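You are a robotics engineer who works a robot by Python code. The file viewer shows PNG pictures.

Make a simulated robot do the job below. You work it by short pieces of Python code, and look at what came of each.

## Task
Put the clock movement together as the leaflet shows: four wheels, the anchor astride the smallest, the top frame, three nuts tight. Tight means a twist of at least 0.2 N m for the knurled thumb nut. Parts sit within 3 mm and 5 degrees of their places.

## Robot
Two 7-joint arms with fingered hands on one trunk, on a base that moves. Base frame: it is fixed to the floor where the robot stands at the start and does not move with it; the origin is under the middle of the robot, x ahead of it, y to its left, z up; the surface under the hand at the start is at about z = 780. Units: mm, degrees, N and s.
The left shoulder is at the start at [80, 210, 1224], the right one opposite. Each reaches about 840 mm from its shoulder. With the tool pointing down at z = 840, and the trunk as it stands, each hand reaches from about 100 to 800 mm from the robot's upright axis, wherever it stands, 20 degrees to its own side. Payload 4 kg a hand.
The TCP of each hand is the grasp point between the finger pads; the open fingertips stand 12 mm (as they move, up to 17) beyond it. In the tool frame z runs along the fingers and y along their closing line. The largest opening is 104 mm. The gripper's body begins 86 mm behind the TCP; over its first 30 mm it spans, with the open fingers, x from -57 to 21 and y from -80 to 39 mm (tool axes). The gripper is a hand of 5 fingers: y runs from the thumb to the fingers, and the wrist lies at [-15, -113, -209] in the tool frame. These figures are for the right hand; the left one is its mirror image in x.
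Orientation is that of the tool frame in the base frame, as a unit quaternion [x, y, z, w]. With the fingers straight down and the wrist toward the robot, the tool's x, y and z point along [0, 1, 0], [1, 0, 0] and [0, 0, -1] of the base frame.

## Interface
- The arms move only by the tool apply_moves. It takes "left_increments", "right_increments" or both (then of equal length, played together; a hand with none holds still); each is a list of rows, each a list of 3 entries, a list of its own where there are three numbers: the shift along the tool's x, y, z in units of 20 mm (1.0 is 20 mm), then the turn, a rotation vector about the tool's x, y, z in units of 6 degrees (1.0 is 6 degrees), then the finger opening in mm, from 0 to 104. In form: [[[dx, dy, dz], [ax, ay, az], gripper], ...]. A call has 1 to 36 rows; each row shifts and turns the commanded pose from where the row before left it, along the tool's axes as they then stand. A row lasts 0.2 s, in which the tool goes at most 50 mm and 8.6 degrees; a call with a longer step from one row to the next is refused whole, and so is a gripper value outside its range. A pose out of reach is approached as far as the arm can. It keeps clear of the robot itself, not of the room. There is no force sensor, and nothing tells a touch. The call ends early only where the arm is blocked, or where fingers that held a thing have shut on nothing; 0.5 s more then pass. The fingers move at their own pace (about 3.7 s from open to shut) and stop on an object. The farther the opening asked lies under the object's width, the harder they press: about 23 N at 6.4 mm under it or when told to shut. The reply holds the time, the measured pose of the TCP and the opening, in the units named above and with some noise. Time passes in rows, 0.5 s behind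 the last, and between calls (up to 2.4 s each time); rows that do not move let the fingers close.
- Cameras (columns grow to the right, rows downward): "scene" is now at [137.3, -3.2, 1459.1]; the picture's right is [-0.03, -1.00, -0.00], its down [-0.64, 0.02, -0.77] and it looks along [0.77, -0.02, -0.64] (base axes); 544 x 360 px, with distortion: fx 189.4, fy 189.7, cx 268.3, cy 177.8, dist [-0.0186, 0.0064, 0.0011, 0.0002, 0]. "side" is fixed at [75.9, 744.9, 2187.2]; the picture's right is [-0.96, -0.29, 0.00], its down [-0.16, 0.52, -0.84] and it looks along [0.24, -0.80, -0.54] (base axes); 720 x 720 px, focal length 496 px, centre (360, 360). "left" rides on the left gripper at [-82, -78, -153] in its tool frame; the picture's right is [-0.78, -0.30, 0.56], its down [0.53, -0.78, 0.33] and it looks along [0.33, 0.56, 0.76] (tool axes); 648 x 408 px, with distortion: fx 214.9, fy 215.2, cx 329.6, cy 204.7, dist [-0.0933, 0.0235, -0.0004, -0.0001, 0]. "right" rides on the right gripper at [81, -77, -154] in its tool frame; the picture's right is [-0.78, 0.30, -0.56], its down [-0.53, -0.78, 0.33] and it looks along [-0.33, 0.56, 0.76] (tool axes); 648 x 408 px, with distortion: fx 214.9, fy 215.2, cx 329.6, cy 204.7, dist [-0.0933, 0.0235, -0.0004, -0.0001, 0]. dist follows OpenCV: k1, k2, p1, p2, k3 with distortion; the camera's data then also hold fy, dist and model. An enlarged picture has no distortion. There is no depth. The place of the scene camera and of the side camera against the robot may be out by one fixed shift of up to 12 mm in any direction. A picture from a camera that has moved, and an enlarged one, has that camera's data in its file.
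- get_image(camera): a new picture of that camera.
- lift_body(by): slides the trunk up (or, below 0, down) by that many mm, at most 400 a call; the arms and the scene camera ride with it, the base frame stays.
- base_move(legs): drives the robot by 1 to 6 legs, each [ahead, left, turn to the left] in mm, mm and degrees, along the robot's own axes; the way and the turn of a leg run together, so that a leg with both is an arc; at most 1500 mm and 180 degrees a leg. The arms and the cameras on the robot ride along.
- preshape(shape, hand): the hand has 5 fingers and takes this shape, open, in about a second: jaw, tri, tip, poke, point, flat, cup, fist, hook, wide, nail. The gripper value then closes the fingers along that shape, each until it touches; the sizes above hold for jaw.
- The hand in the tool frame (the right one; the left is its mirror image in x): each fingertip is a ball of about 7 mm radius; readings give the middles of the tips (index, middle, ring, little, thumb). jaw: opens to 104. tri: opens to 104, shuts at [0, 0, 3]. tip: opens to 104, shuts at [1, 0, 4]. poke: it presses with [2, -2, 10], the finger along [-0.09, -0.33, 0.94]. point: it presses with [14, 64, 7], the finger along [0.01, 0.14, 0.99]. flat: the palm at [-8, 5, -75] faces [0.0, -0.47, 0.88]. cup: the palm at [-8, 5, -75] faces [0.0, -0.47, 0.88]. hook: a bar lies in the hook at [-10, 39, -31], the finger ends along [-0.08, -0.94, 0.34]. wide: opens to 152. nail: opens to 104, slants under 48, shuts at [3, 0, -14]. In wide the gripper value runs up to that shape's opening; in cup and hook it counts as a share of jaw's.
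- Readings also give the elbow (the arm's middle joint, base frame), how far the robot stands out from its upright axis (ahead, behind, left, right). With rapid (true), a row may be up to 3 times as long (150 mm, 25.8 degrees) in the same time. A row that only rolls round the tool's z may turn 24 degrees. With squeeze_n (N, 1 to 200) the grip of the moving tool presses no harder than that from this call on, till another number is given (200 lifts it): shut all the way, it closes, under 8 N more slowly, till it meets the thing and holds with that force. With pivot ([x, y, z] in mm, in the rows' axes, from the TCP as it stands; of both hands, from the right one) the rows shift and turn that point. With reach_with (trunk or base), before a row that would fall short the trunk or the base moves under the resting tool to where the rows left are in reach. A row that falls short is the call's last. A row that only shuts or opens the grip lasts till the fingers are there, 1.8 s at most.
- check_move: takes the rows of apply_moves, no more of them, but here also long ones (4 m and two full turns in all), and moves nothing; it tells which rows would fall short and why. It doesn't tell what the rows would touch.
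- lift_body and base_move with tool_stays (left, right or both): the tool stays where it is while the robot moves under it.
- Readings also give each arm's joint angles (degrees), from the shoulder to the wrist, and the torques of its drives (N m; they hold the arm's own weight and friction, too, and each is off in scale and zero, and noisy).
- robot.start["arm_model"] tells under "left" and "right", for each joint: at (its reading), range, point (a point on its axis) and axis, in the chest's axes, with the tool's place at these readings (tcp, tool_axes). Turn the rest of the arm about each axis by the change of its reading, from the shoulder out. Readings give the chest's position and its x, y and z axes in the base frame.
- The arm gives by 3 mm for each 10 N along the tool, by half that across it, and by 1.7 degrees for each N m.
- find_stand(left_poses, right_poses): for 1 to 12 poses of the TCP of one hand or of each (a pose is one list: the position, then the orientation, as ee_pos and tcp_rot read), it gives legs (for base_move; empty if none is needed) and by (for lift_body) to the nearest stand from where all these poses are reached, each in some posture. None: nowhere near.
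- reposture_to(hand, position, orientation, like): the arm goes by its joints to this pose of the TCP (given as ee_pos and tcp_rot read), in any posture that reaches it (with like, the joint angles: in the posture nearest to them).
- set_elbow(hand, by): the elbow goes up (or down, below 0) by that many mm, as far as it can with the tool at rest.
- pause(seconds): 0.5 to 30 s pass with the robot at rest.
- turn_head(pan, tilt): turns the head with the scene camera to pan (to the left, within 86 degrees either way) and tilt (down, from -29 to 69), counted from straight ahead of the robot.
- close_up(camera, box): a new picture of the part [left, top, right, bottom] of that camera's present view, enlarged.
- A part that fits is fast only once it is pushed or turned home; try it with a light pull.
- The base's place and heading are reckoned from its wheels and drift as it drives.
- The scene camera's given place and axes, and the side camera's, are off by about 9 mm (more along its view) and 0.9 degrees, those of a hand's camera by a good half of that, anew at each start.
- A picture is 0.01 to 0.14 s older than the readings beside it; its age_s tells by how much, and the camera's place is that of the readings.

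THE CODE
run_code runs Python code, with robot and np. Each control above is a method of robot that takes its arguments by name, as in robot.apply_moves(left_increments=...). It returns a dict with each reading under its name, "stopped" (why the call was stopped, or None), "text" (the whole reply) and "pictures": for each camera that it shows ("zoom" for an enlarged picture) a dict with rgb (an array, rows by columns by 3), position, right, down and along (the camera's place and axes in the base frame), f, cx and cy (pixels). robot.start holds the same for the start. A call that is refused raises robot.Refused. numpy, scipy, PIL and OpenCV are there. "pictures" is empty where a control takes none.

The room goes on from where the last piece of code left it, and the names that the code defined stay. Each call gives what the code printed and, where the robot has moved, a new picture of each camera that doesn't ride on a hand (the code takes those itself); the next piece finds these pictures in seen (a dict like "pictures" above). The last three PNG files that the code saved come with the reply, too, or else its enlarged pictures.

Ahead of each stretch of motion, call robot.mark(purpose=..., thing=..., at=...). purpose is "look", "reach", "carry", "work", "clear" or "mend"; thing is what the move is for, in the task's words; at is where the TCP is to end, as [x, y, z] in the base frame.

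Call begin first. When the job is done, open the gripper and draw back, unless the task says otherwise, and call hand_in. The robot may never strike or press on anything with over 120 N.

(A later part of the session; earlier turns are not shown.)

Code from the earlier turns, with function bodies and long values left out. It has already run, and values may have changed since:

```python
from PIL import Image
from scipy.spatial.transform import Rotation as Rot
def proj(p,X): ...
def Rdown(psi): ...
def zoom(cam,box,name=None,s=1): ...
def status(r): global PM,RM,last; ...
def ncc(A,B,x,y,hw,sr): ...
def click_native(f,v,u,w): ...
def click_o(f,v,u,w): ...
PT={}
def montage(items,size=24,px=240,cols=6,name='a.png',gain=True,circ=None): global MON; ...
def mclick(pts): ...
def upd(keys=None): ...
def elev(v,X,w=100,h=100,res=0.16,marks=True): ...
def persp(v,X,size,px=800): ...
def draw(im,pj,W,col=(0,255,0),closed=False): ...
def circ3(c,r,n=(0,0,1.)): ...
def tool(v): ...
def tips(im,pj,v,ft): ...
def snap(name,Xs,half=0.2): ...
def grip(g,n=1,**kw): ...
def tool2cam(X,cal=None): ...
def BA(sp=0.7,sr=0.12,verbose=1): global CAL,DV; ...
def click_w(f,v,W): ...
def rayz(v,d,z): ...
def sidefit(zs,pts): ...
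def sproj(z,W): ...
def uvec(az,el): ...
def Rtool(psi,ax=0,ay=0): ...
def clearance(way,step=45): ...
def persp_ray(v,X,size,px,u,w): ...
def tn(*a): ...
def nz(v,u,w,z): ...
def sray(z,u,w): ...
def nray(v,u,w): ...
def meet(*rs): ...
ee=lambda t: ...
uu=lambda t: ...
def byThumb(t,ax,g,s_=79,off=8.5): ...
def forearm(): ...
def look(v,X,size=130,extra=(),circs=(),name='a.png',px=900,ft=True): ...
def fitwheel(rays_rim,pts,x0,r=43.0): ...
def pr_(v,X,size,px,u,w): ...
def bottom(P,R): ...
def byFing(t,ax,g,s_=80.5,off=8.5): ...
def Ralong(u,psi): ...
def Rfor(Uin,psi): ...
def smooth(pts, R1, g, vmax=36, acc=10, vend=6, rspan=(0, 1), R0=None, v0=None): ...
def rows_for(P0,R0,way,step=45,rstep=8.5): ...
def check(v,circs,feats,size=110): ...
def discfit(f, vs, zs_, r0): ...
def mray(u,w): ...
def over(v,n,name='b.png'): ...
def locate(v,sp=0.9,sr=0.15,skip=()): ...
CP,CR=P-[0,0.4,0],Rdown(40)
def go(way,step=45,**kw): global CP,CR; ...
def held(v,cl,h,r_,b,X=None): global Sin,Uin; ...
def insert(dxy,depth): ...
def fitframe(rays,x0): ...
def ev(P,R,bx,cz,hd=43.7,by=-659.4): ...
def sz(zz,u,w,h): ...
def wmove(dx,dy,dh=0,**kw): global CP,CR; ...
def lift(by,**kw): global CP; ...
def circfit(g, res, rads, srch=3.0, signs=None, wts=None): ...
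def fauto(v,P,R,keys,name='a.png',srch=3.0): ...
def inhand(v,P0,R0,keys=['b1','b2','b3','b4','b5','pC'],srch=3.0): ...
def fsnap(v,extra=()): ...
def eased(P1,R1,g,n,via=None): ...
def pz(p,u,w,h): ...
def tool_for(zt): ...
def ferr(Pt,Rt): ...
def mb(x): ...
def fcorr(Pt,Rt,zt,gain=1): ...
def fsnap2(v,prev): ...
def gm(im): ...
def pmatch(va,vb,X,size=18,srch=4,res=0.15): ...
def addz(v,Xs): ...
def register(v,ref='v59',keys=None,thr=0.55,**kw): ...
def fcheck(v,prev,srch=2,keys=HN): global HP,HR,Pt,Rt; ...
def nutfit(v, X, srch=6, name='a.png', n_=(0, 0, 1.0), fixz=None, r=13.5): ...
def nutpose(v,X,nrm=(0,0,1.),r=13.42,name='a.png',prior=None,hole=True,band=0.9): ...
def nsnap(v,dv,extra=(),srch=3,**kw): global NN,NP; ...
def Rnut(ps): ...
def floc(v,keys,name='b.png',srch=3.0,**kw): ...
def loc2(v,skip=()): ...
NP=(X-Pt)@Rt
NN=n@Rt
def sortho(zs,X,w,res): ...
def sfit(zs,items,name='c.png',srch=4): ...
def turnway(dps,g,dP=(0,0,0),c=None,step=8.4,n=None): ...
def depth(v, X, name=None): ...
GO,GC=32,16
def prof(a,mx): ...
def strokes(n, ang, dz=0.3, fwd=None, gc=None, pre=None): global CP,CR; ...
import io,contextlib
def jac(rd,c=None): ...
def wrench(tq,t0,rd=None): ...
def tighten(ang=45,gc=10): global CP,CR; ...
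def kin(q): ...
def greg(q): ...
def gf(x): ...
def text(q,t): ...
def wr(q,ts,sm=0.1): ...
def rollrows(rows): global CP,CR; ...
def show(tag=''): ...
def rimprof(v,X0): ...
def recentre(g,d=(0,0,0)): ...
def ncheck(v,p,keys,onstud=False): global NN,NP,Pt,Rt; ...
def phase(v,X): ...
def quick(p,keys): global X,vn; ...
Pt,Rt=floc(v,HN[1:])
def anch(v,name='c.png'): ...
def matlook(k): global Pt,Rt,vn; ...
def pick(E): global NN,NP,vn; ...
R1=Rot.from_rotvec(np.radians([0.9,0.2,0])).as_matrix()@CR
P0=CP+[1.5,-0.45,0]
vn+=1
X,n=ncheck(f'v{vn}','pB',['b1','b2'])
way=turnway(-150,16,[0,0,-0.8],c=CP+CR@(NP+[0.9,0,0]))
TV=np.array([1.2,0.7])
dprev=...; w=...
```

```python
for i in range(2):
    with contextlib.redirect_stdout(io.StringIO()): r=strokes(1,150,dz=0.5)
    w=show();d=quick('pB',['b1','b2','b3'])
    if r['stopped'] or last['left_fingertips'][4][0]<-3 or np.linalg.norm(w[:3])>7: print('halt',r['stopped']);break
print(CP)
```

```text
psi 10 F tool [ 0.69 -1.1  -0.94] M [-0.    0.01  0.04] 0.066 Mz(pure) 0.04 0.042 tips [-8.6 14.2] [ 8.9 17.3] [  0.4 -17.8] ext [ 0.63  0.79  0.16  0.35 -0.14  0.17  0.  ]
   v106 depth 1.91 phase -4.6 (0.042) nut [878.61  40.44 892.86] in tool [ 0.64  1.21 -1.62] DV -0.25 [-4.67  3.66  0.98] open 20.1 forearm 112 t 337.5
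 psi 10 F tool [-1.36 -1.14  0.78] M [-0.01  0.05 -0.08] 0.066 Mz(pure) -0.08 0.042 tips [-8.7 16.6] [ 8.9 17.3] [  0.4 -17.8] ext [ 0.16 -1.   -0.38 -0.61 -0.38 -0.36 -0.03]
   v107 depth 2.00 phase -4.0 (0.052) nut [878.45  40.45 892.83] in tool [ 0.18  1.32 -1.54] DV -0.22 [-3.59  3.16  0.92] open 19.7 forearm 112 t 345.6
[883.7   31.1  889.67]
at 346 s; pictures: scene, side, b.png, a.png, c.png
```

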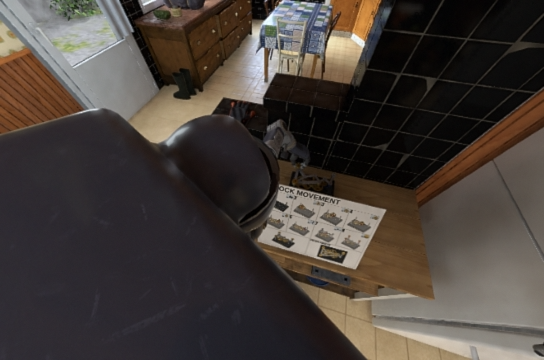

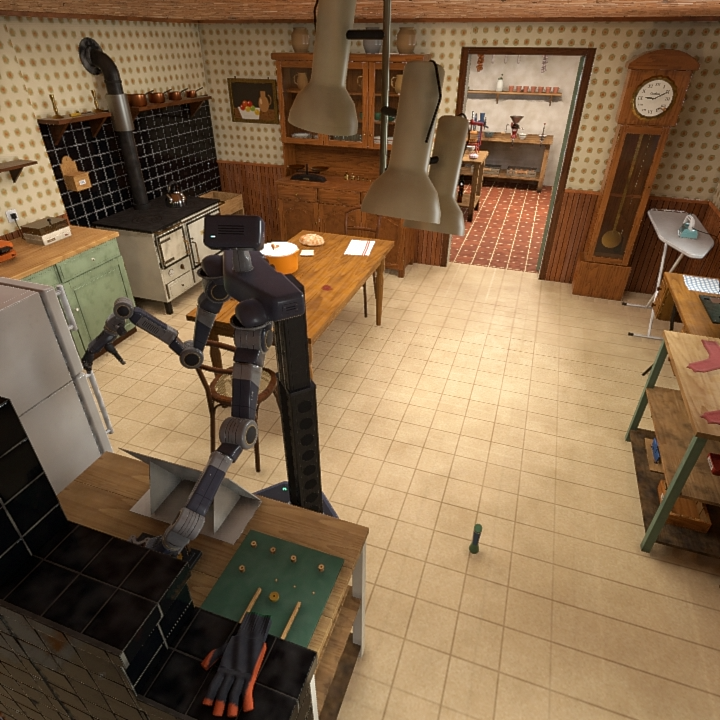

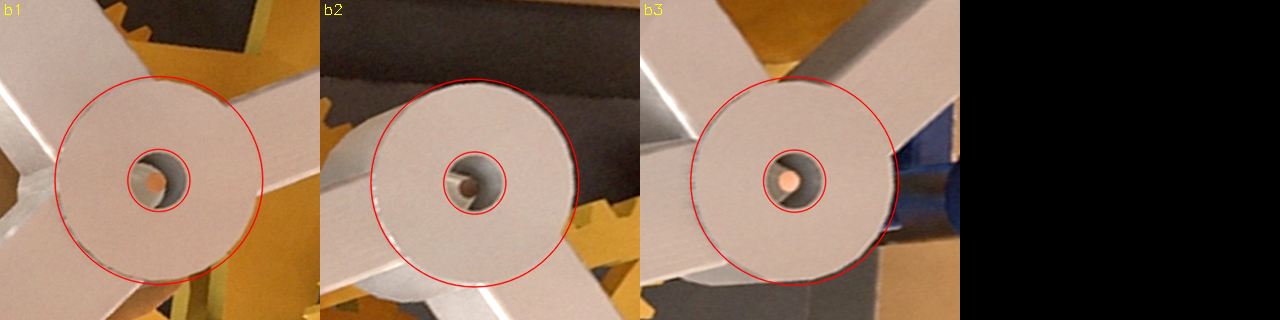

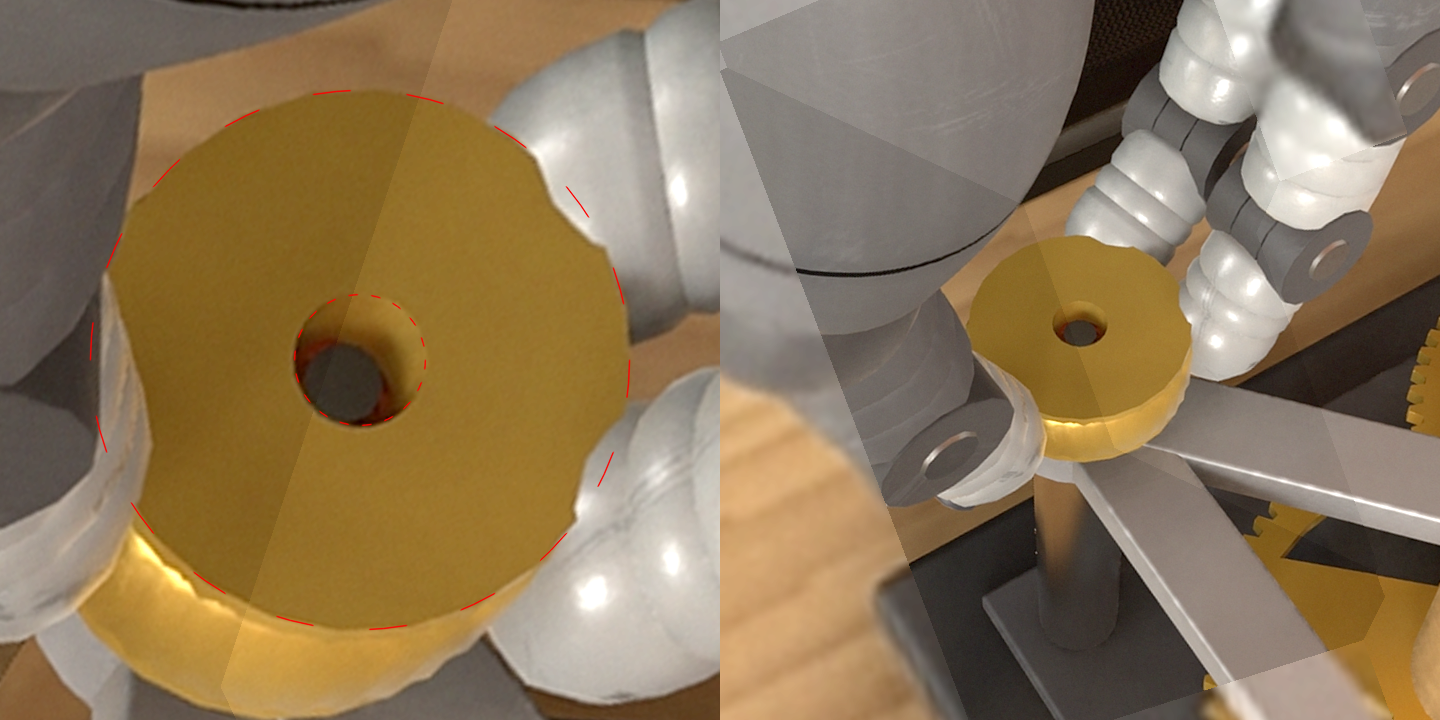

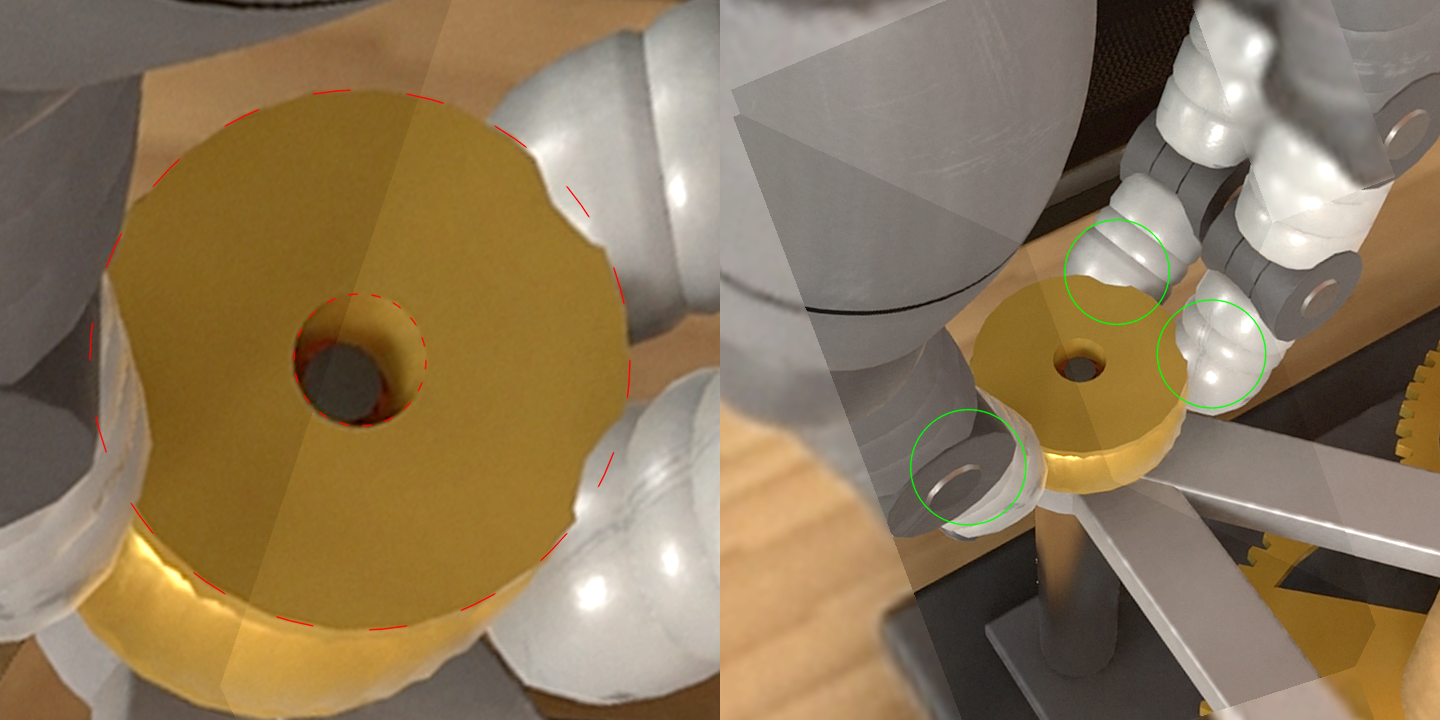

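```python
def rollrows(rows,**kw):
    global CP,CR
    pv=np.r_[TV,0];r=robot.apply_moves(left_increments=rows,pivot=pv.tolist(),**kw)
    with contextlib.redirect_stdout(io.StringIO()): status(r)
    for d,a,g in rows:
        c=CP+CR@(pv+np.array(d)*20);CR=CR@Rot.from_rotvec(np.radians(np.array(a)*6)).as_matrix();CP=c-CR@pv
    if r['stopped']: print(r['text'])
    return r
rollrows([[[0,0,0],[0,0,0],GO]]+[[[0,0,0],[0,0,float(-a/6)],GO] for a in prof(150,15)]+[[[0,0,0.2/20],[0,0,0],GO-4],[[0,0,0],[0,0,0],0]]+[[[0,0,0],[0,0,float(a/6)],0] for a in prof(75,10.5)],squeeze_n=60)
w=show();quick('pB',['b1','b2','b3'])
for i in range(5):
    if last['left_fingertips'][4][0]<-5 or w[5]<-0.2 or np.linalg.norm(w[:3])>7 or last['left_opening']<15: break
    rollrows([[[0,0,0],[0,0,1.],0]]*2);w=show();quick('pB',['b1','b2','b3'])
```

```text
psi 85 F tool [-2.18 -3.23 -2.77] M [-0.03 -0.04 -0.09] 0.069 Mz(pure) -0.06 0.045 tips [-8.4 15.1] [ 8.5 14.2] [ -0.8 -17.5] ext [-1.01  0.31 -0.89  0.5   0.59 -0.23  0.01]
   v108 depth 1.70 phase 0.8 (0.037) nut [878.75  40.19 893.04] in tool [-0.42  0.15 -2.17] DV -0.25 [-5.31  1.24  0.47] open 15.9 forearm 65 t 352.4
 psi 73 F tool [-1.91 -1.14 -0.99] M [-0.04 -0.08 -0.16] 0.071 Mz(pure) -0.10 0.045 tips [-8.4 15.1] [ 8.5 14.2] [ -0.8 -17.5] ext [-0.58  0.38 -0.7   0.01  0.5  -0.22 -0.02]
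   v109 depth 1.70 phase 4.5 (0.036) nut [878.51  40.22 892.76] in tool [-0.26  0.27 -1.81] DV -0.33 [-4.5   1.57  0.12] open 15.9 forearm 66 t 353.2
 psi 61 F tool [-0.78 -2.35 -2.03] M [ 0.02 -0.05 -0.15] 0.071 Mz(pure) -0.13 0.045 tips [-8.4 15.1] [ 8.5 14.2] [ -0.8 -17.5] ext [ 0.12 -0.68 -0.21  0.33  0.13 -0.35 -0.09]
   v110 depth 1.46 phase -6.5 (0.043) nut [878.38  40.41 892.45] in tool [-0.27  0.49 -1.35] DV -0.33 [-4.24  2.19  1.07] open 15.9 forearm 67 t 353.9
 psi 49 F tool [-1.46 -1.76 -0.03] M [-0.   -0.01 -0.14] 0.07 Mz(pure) -0.14 0.044 tips [-8.4 15.1] [ 8.5 14.2] [ -2.1 -16.6] ext [-0.02 -0.97 -0.46 -0.51  0.02 -0.57 -0.08]
   v111 depth 1.46 phase 0.8 (0.031) nut [878.43  40.28 892.76] in tool [-0.87  0.19 -1.9 ] DV -0.25 [-5.01  2.34  0.08] open 15.8 forearm 71 t 354.6
 psi 37 F tool [-2.44 -3.24 -2.02] M [-0.02 -0.09 -0.25] 0.069 Mz(pure) -0.21 0.044 tips [-8.4 15.1] [ 8.5 14.2] [ -3.1 -16.9] ext [-0.06 -0.44 -0.23 -0.51  0.07 -0.92 -0.1 ]
   v112 depth 1.64 phase 7.5 (0.035) nut [878.33  40.1  893.  ] in tool [-1.06  0.39 -2.2 ] DV -0.29 [-6.47  2.2   0.51] open 16.6 forearm 77 t 355.6
at 356 s; pictures: scene, side, b.png, a.png, c.png
```

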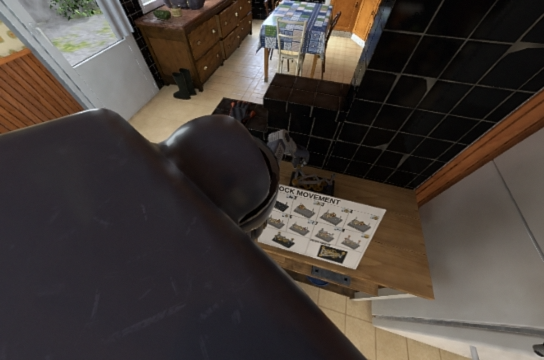

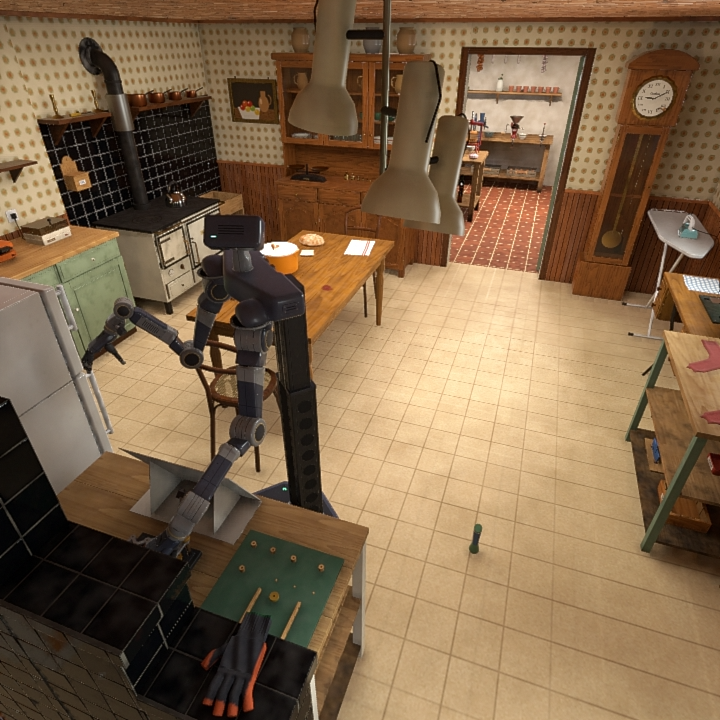

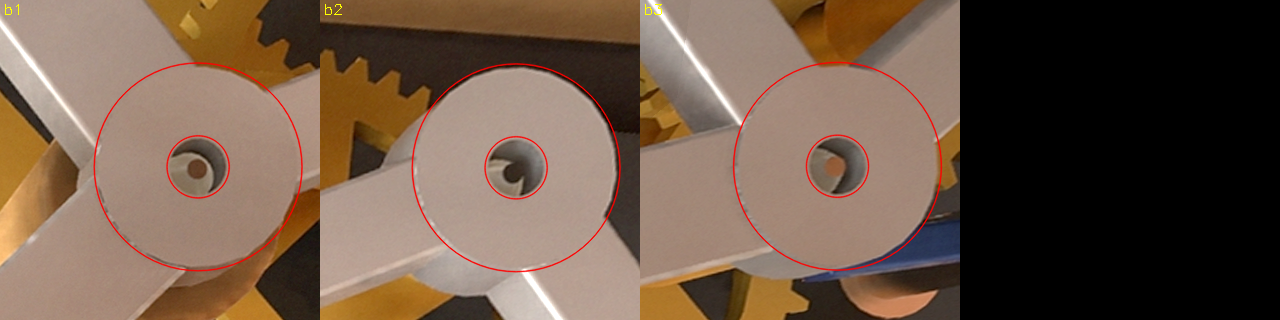

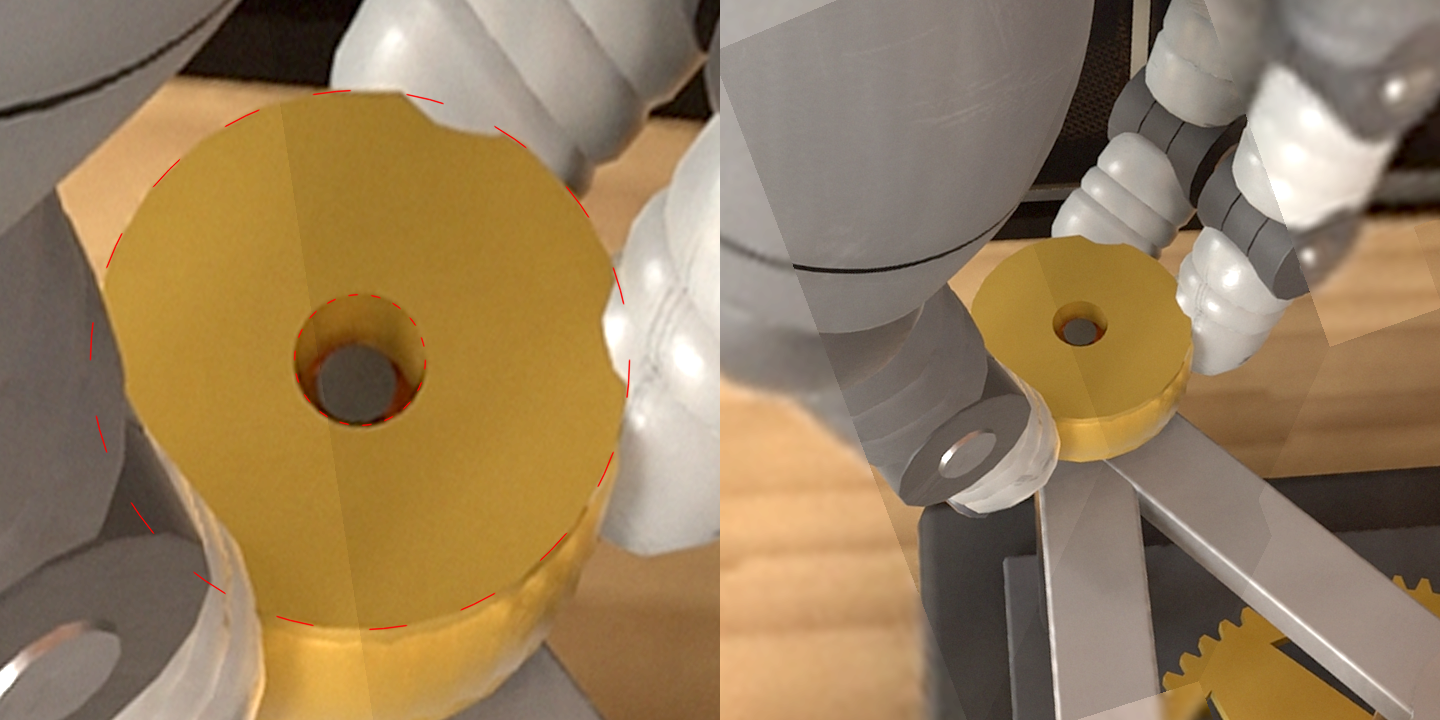

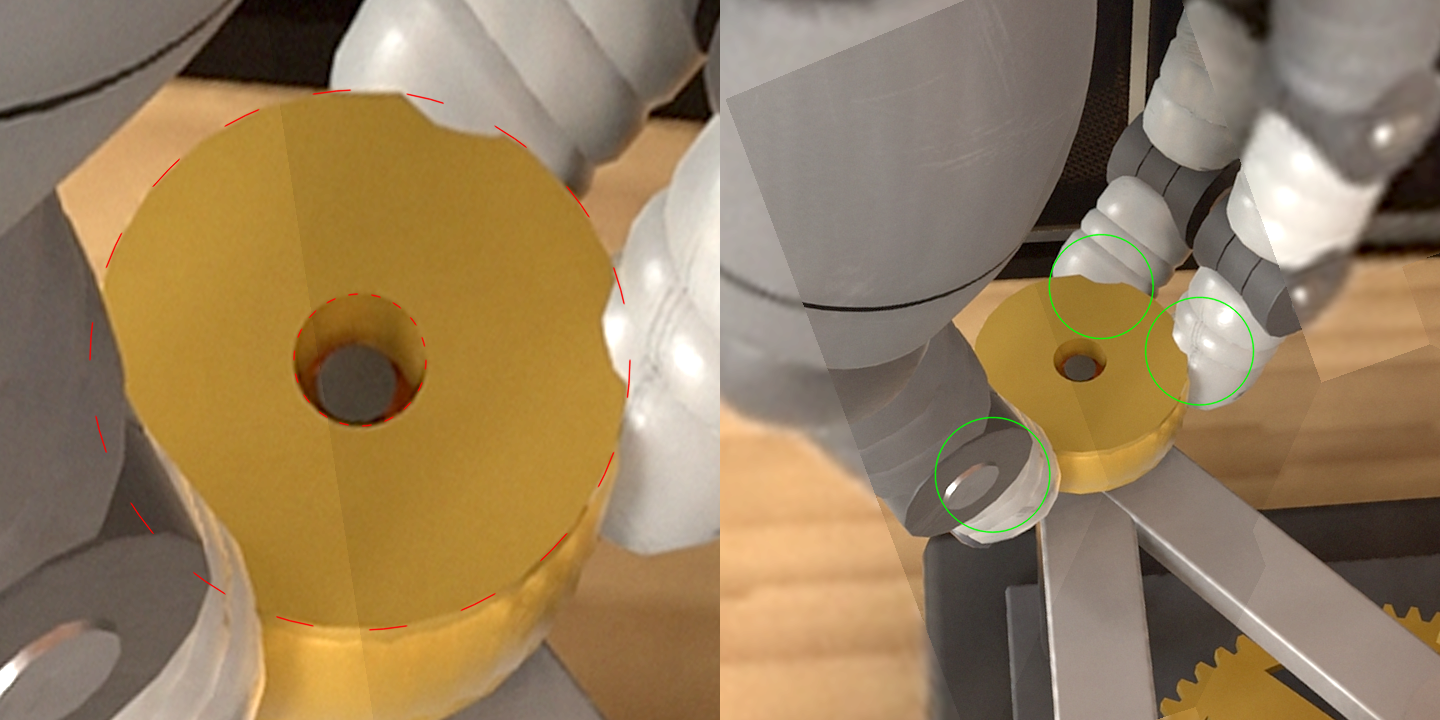

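```python
for i in range(2):
    rollrows([[[0,-0.4/20,0],[0,0,1.1],0]]*2);w=show();quick('pB',['b1','b2','b3'])
    if w[5]<-0.34 or np.linalg.norm(w[:2])>8 or last['left_opening']<14: break
```

```text
psi 24 F tool [-3.22 -2.53 -1.94] M [-0.   -0.02 -0.29] 0.068 Mz(pure) -0.29 0.043 tips [-8.4 15.1] [ 8.7 14. ] [ -3.1 -16.9] ext [-0.04 -0.84 -0.47 -0.38 -0.06 -1.03 -0.13]
   v113 depth 1.64 phase -2.3 (0.038) nut [878.41  40.4  892.68] in tool [-1.3   0.67 -1.7 ] DV -0.27 [-4.4   2.    0.77] open 16.6 forearm 92 t 356.3
 psi 11 F tool [-4.37 -3.72 -2.77] M [ 0.01 -0.04 -0.34] 0.067 Mz(pure) -0.34 0.042 tips [-9.5 15.7] [10.4 13.9] [ -3.1 -16.9] ext [ 0.51 -1.45 -0.39 -0.55 -0.44 -1.29 -0.15]
   v114 depth 1.61 phase 5.7 (0.044) nut [878.34  40.28 892.81] in tool [-2.03  1.09 -1.69] DV -0.21 [-5.57  3.34  0.44] open 16.9 forearm 110 t 357.1
at 357 s; pictures: scene, side, b.png, a.png, c.png
```

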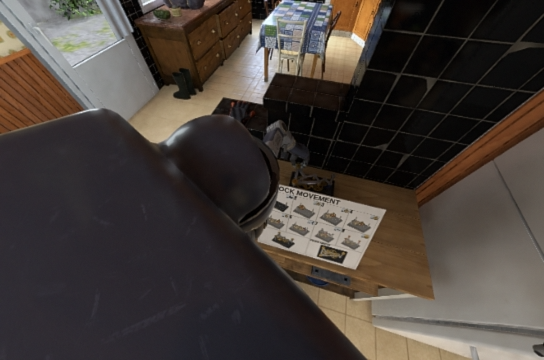

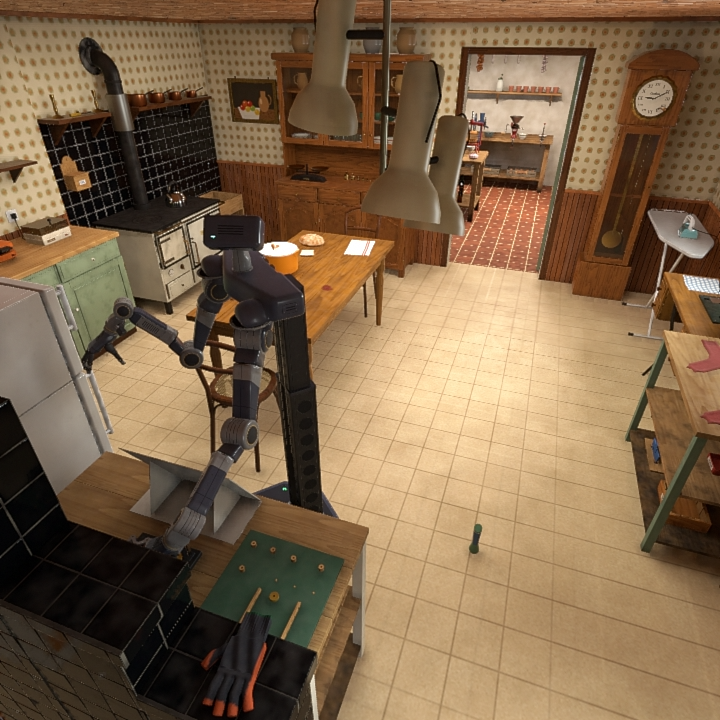

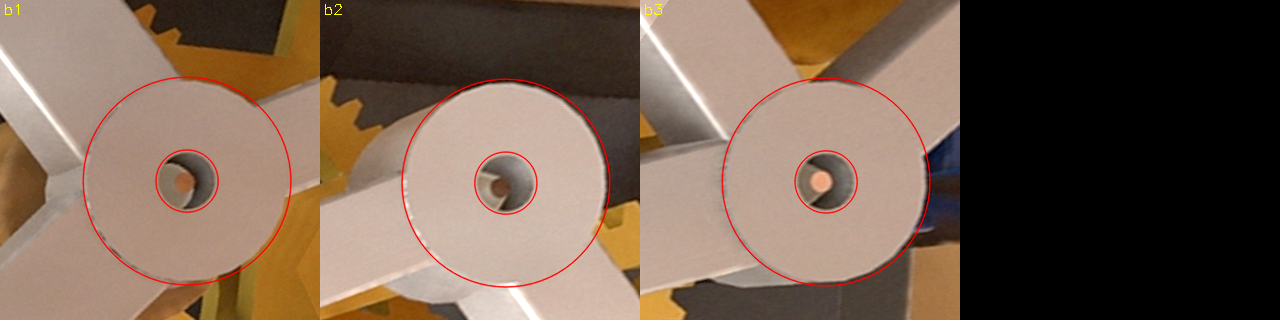

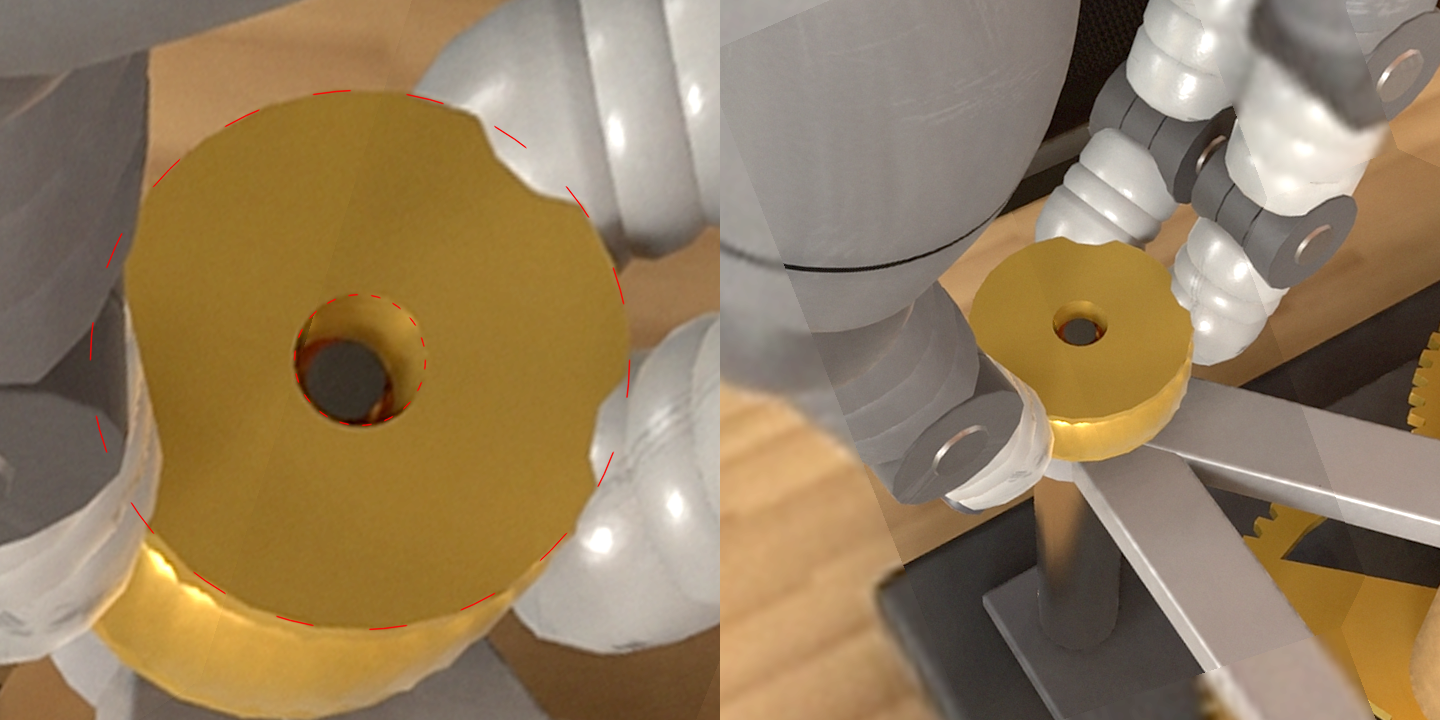

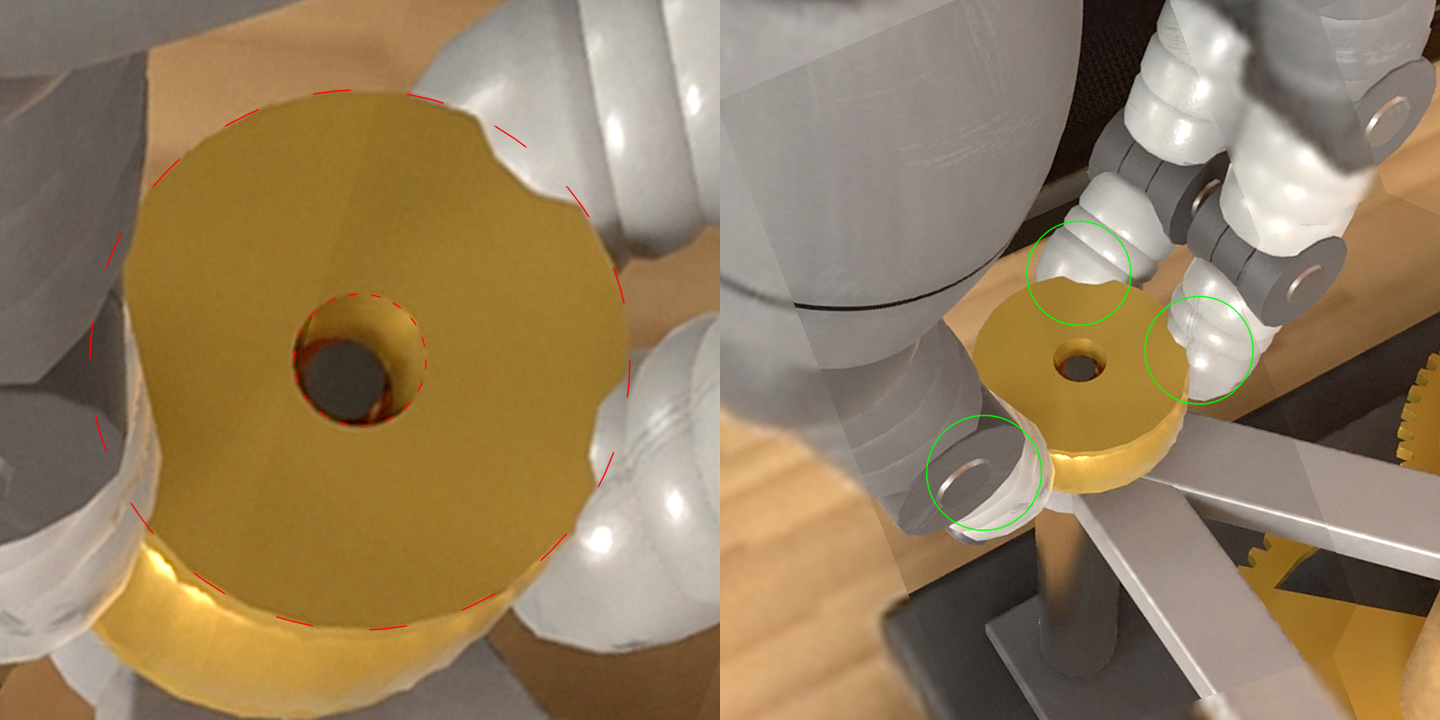

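```python
robot.mark(purpose='clear',thing='second nut',at=(CP+[0,0,30]).tolist())
grip(36,1,squeeze_n=200);show();quick('pB',['b1','b2','b3'])
Pn=PT['n1']+[0,0,-2.3];OFFM=np.array([6.5,-3.5,0.2])
robot.mark(purpose='reach',thing='third nut',at=Pn.tolist())
way=smooth([CP,CP+[0,0,22],[835,25,925],[660,5,895],Pn+OFFM+[10,0,48],Pn+OFFM+[0,0,22]],Rdown(112),37,vmax=40,acc=8,vend=4,rspan=(0.08,0.9));print(clearance(way));go(way)
PT['n1'][2]=807;E=matlook('n1')
```

```text
t 358.6 stop None | cam-tcp [880.22  35.61 891.3 ] yaw 10.49 z-tilt [ 0.19 -0.06] | read [880.7, 36.9, 891.6] open 38.6 
   q [50.3, 43.7, -11.4, 29.7, 47.4, -68.8, -90.4] tq [0.01, 12.41, -0.06, 4.71, 0.85, 0.03, 0.02] elbow [749.5, -264.9, 1169.1] chest [853.6, -660.4, 1400.9]
   tips [[-9.0, 24.9, 2.9], [9.2, 25.7, 4.5], [25.2, -6.2, -57.3], [36.5, -8.3, -62.8], [-0.5, -25.5, 2.2]]
 psi 11 F tool [-0.11 -0.3  -0.03] M [0.   0.01 0.02] 0.067 Mz(pure) 0.01 0.042 tips [-9.  24.9] [ 9.2 25.7] [ -0.5 -25.5] ext [ 0.19 -0.19 -0.05  0.02 -0.05 -0.01  0.01]
   v115 depth 1.79 phase 6.2 (0.032) nut [878.41  40.24 892.73] in tool [ 1.08  2.85 -1.1 ] DV -0.2 [-4.66  3.1   0.24] open 38.6 forearm 111 t 358.6
19 rows; min forearm 102 min cam 101 max ik err 0 min elbow angle 33
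[(105, 132, 0, 33), (108, 134, 0, 37), (107, 130, 0, 42), (103, 121, 0, 49), (102, 113, 0, 54), (103, 107, 0, 57), (104, 103, 0, 61), (106, 101, 0, 63), (108, 101, 0, 65), (109, 103, 0, 67), (111, 108, 0, 68), (112, 114, 0, 68), (113, 124, 0, 68), (115, 135, 0, 67), (118, 150, 0, 65), (122, 168, 0, 61), (126, 179, 0, 56), (127, 185, 0, 52), (127, 189, 0, 50)]
t 362.9 stop None | cam-tcp [560.88   0.59 828.85] yaw 111.52 z-tilt [-0.02 -0.11] | read [562.8, 2.3, 829.1] open 39.2 
   q [71.0, 22.8, 5.1, 49.0, 5.1, -35.2, -11.2] tq [-0.42, 8.85, -0.84, 5.14, 0.04, 0.71, 0.05] elbow [728.3, -368.7, 1114.8] chest [851.9, -661.4, 1398.8]
   cmd [564.65  -4.79 827.74] err [-3.77  5.38  1.12]
nut [561.25   1.97 807.  ] in tool [-3.4   0.82 22.07]
v116 nut [560.59   2.3  805.71] tilt [-0.27 -0.06] | in tool [-2.91  1.37 23.36] tilt [-0.31  0.04] n 153 cost 37
at 363 s; pictures: scene, side, b.png, c.png, a.png
```

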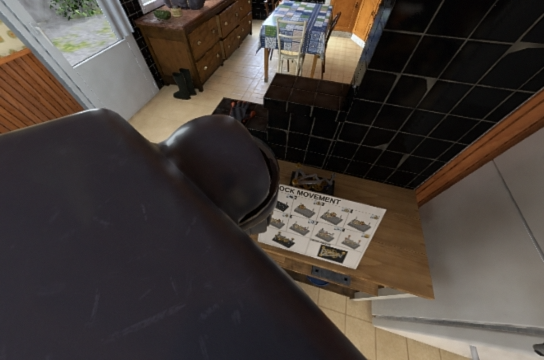

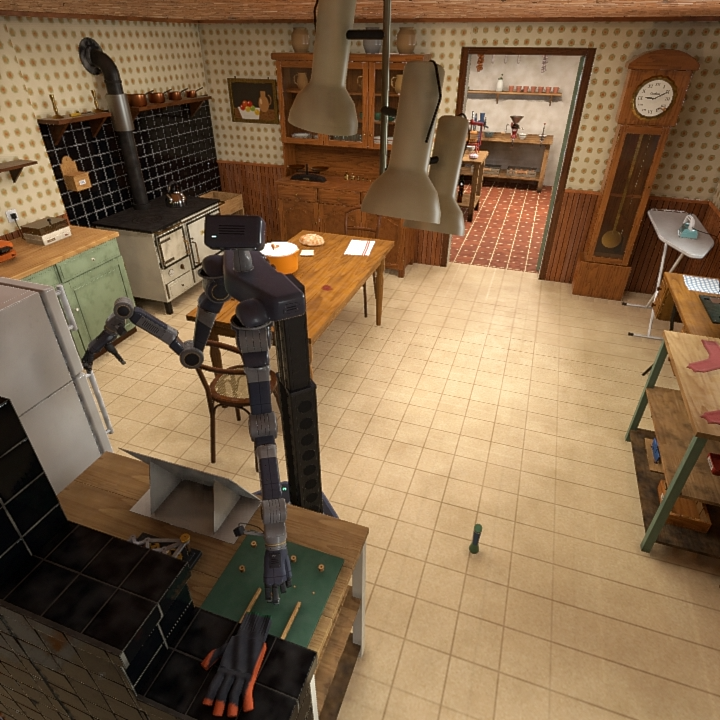

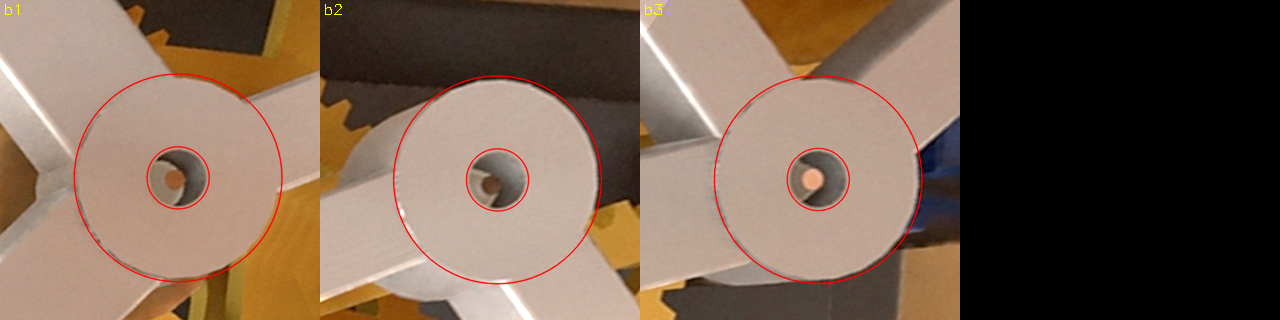

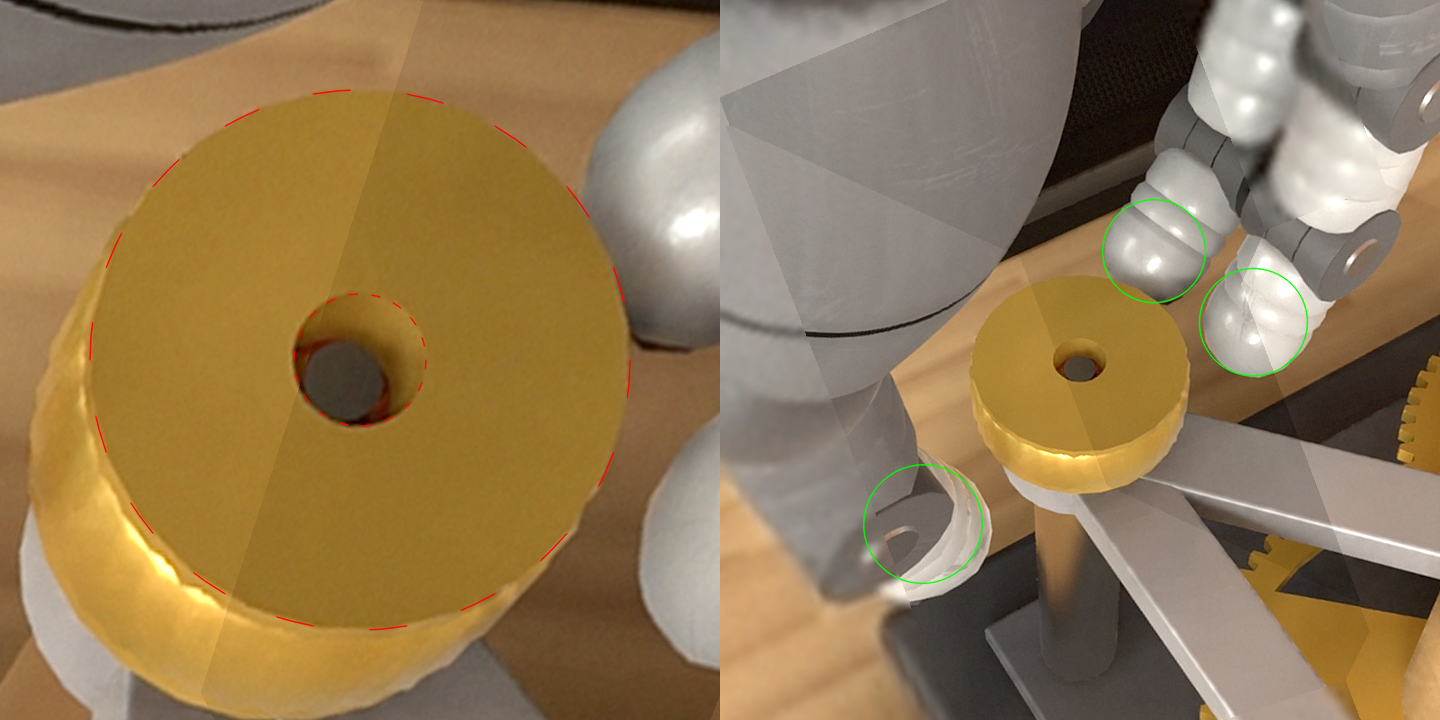

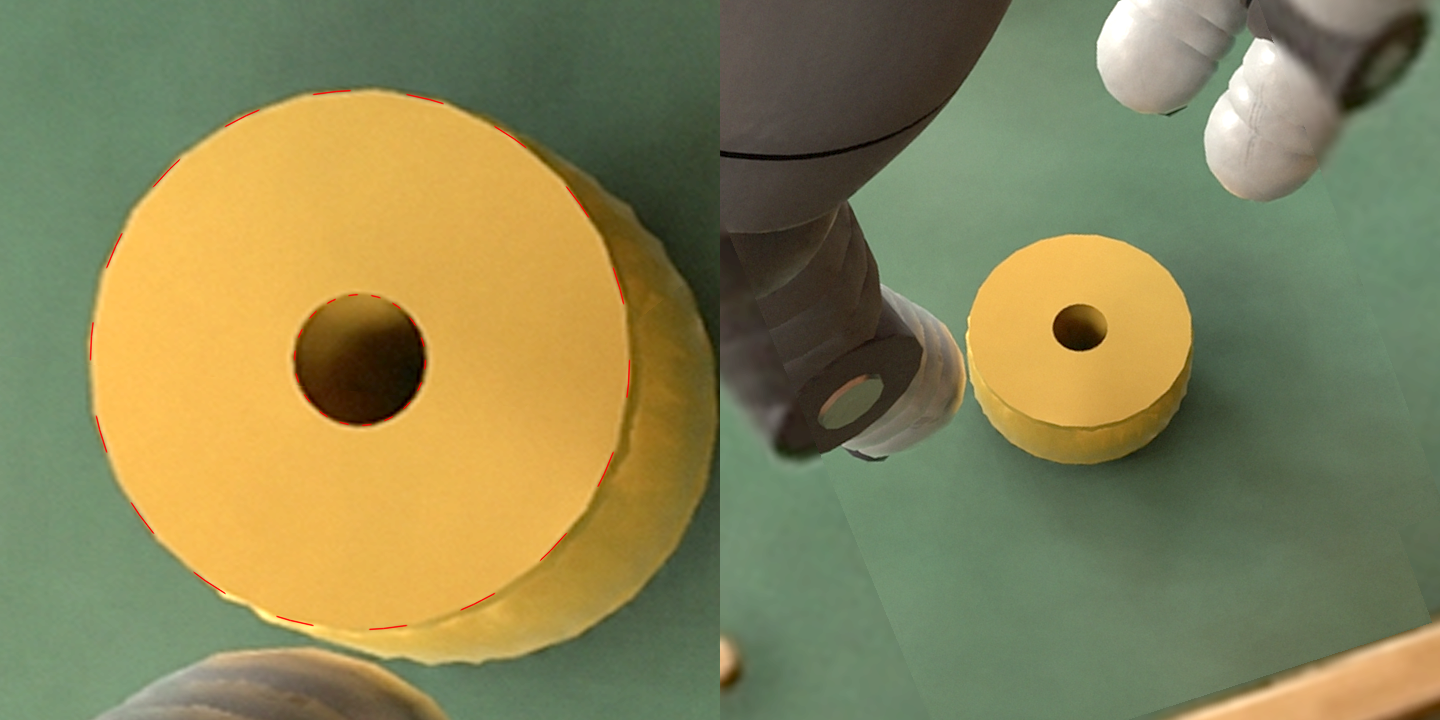

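```python
ok=pick(np.array([-3.0,1.1,22.4]))
if ok:
    robot.mark(purpose='carry',thing='third nut',at=(PT['pC']+[0,0,5]).tolist())
    OFF=np.array([5.5,-6.5,-0.8])
    NN=(NN+[0,0,-1])/np.linalg.norm(NN+[0,0,-1]);R1=Rnut(118);P1=PT['pC']+[0,0,14+10]-R1@NP+OFF
    way=smooth([CP,CP+[4,0,25],[660,0,895],[820,5,932],P1+[-50,-2,14],P1],R1,16,vmax=32,acc=5,vend=3,rspan=(0.1,1));print(clearance(way));go(way)
    D0=np.r_[np.radians([0,0,-0.27]),-4.3,1.2,0.4]
    vn+=1;X,n=ncheck(f'v{vn}','pC',['pC','b5','b3'])
    u_,w_=proj(seen['side'],PT['pC']+[0,0,12]);zs=zoom('side',[u_-60,w_-60,u_+60,w_+60]);Image.fromarray(zs['rgb'][240:480,240:480]).resize((960,960),Image.BICUBIC).save('c.png')
```

```text
5 rows; min forearm 123 min cam 190 max ik err 0 min elbow angle 43
[(127, 190, 0, 49), (126, 191, 0, 48), (125, 194, 0, 46), (124, 196, 0, 44), (123, 197, 0, 43)]
t 365.7 stop None | cam-tcp [563.77   3.06 804.4 ] yaw 111.46 z-tilt [-0.08 -0.05] | read [565.3, 4.4, 804.1] open 18.8 
   q [70.7, 24.4, 5.1, 41.8, 5.4, -29.5, -11.7] tq [-0.2, 9.86, -0.77, 5.01, 0.13, 0.81, 0.01] elbow [724.2, -357.1, 1119.5] chest [851.9, -661.4, 1398.8]
   cmd [567.71  -3.01 803.74] err [-3.94  6.07  0.67]
nut [559.5    3.72 805.62] in tool [ 1.19  1.86 -1.  ]
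v117 nut [560.28   3.37 806.82] tilt [0.24 1.62] | in tool [ 0.6   1.24 -2.2 ] tilt [ 0.76 -1.4 ] n 129 cost 35
123
23 rows; min forearm 78 min cam 154 max ik err 0 min elbow angle 29
[(123, 195, 0, 45), (123, 191, 0, 48), (123, 184, 0, 52), (119, 175, 0, 57), (111, 165, 0, 63), (100, 157, 0, 67), (89, 154, 0, 72), (81, 156, 0, 75), (78, 161, 0, 77), (81, 166, 0, 78), (85, 171, 0, 78), (87, 176, 0, 77), (87, 180, 0, 75), (87, 185, 0, 72), (88, 190, 0, 68), (89, 194, 0, 64), (91, 199, 0, 58), (94, 203, 0, 52), (98, 206, 0, 47), (101, 208, 0, 41), (103, 209, 0, 36), (104, 209, 0, 32), (105, 210, 0, 29)]
t 370.9 stop None | cam-tcp [1056.6    22.43  911.1 ] yaw 117.80 z-tilt [-0.25  0.41] | read [1058.2, 23.2, 913.0] open 17.8 
   q [8.8, 45.5, -13.3, 30.9, -28.9, -68.2, 85.3] tq [0.2, 14.02, -0.59, 4.59, -0.78, 0.23, -0.02] elbow [885.5, -297.6, 1176.1] chest [855.0, -659.9, 1399.7]
   cmd [1060.13   18.53  911.36] err [-3.53  3.91 -0.26]
loc v118 [ 0.22 -0.13  0.3 ] [-4.66  1.16  0.4 ] {'Fb3': 0.13, 'Fb5': 0.43, 'FpC': 2.39}
nut [1051.37   23.65  913.58] in tool [ 0.63  0.42 -2.21]
v118 nut [1051.25   23.65  913.38] tilt [-0.32 -0.33] | in tool [ 0.73  0.48 -2.01] tilt [-0.26 -0.46] n 128 cost 50
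nut bottom - stud tip [-2.18 -2.09  9.01] tool-CP [-8.01  5.07  0.01]
on axis: top z 915.51 lateral 2.75
at 371 s; pictures: scene, side, b.png, a.png, c.png
```

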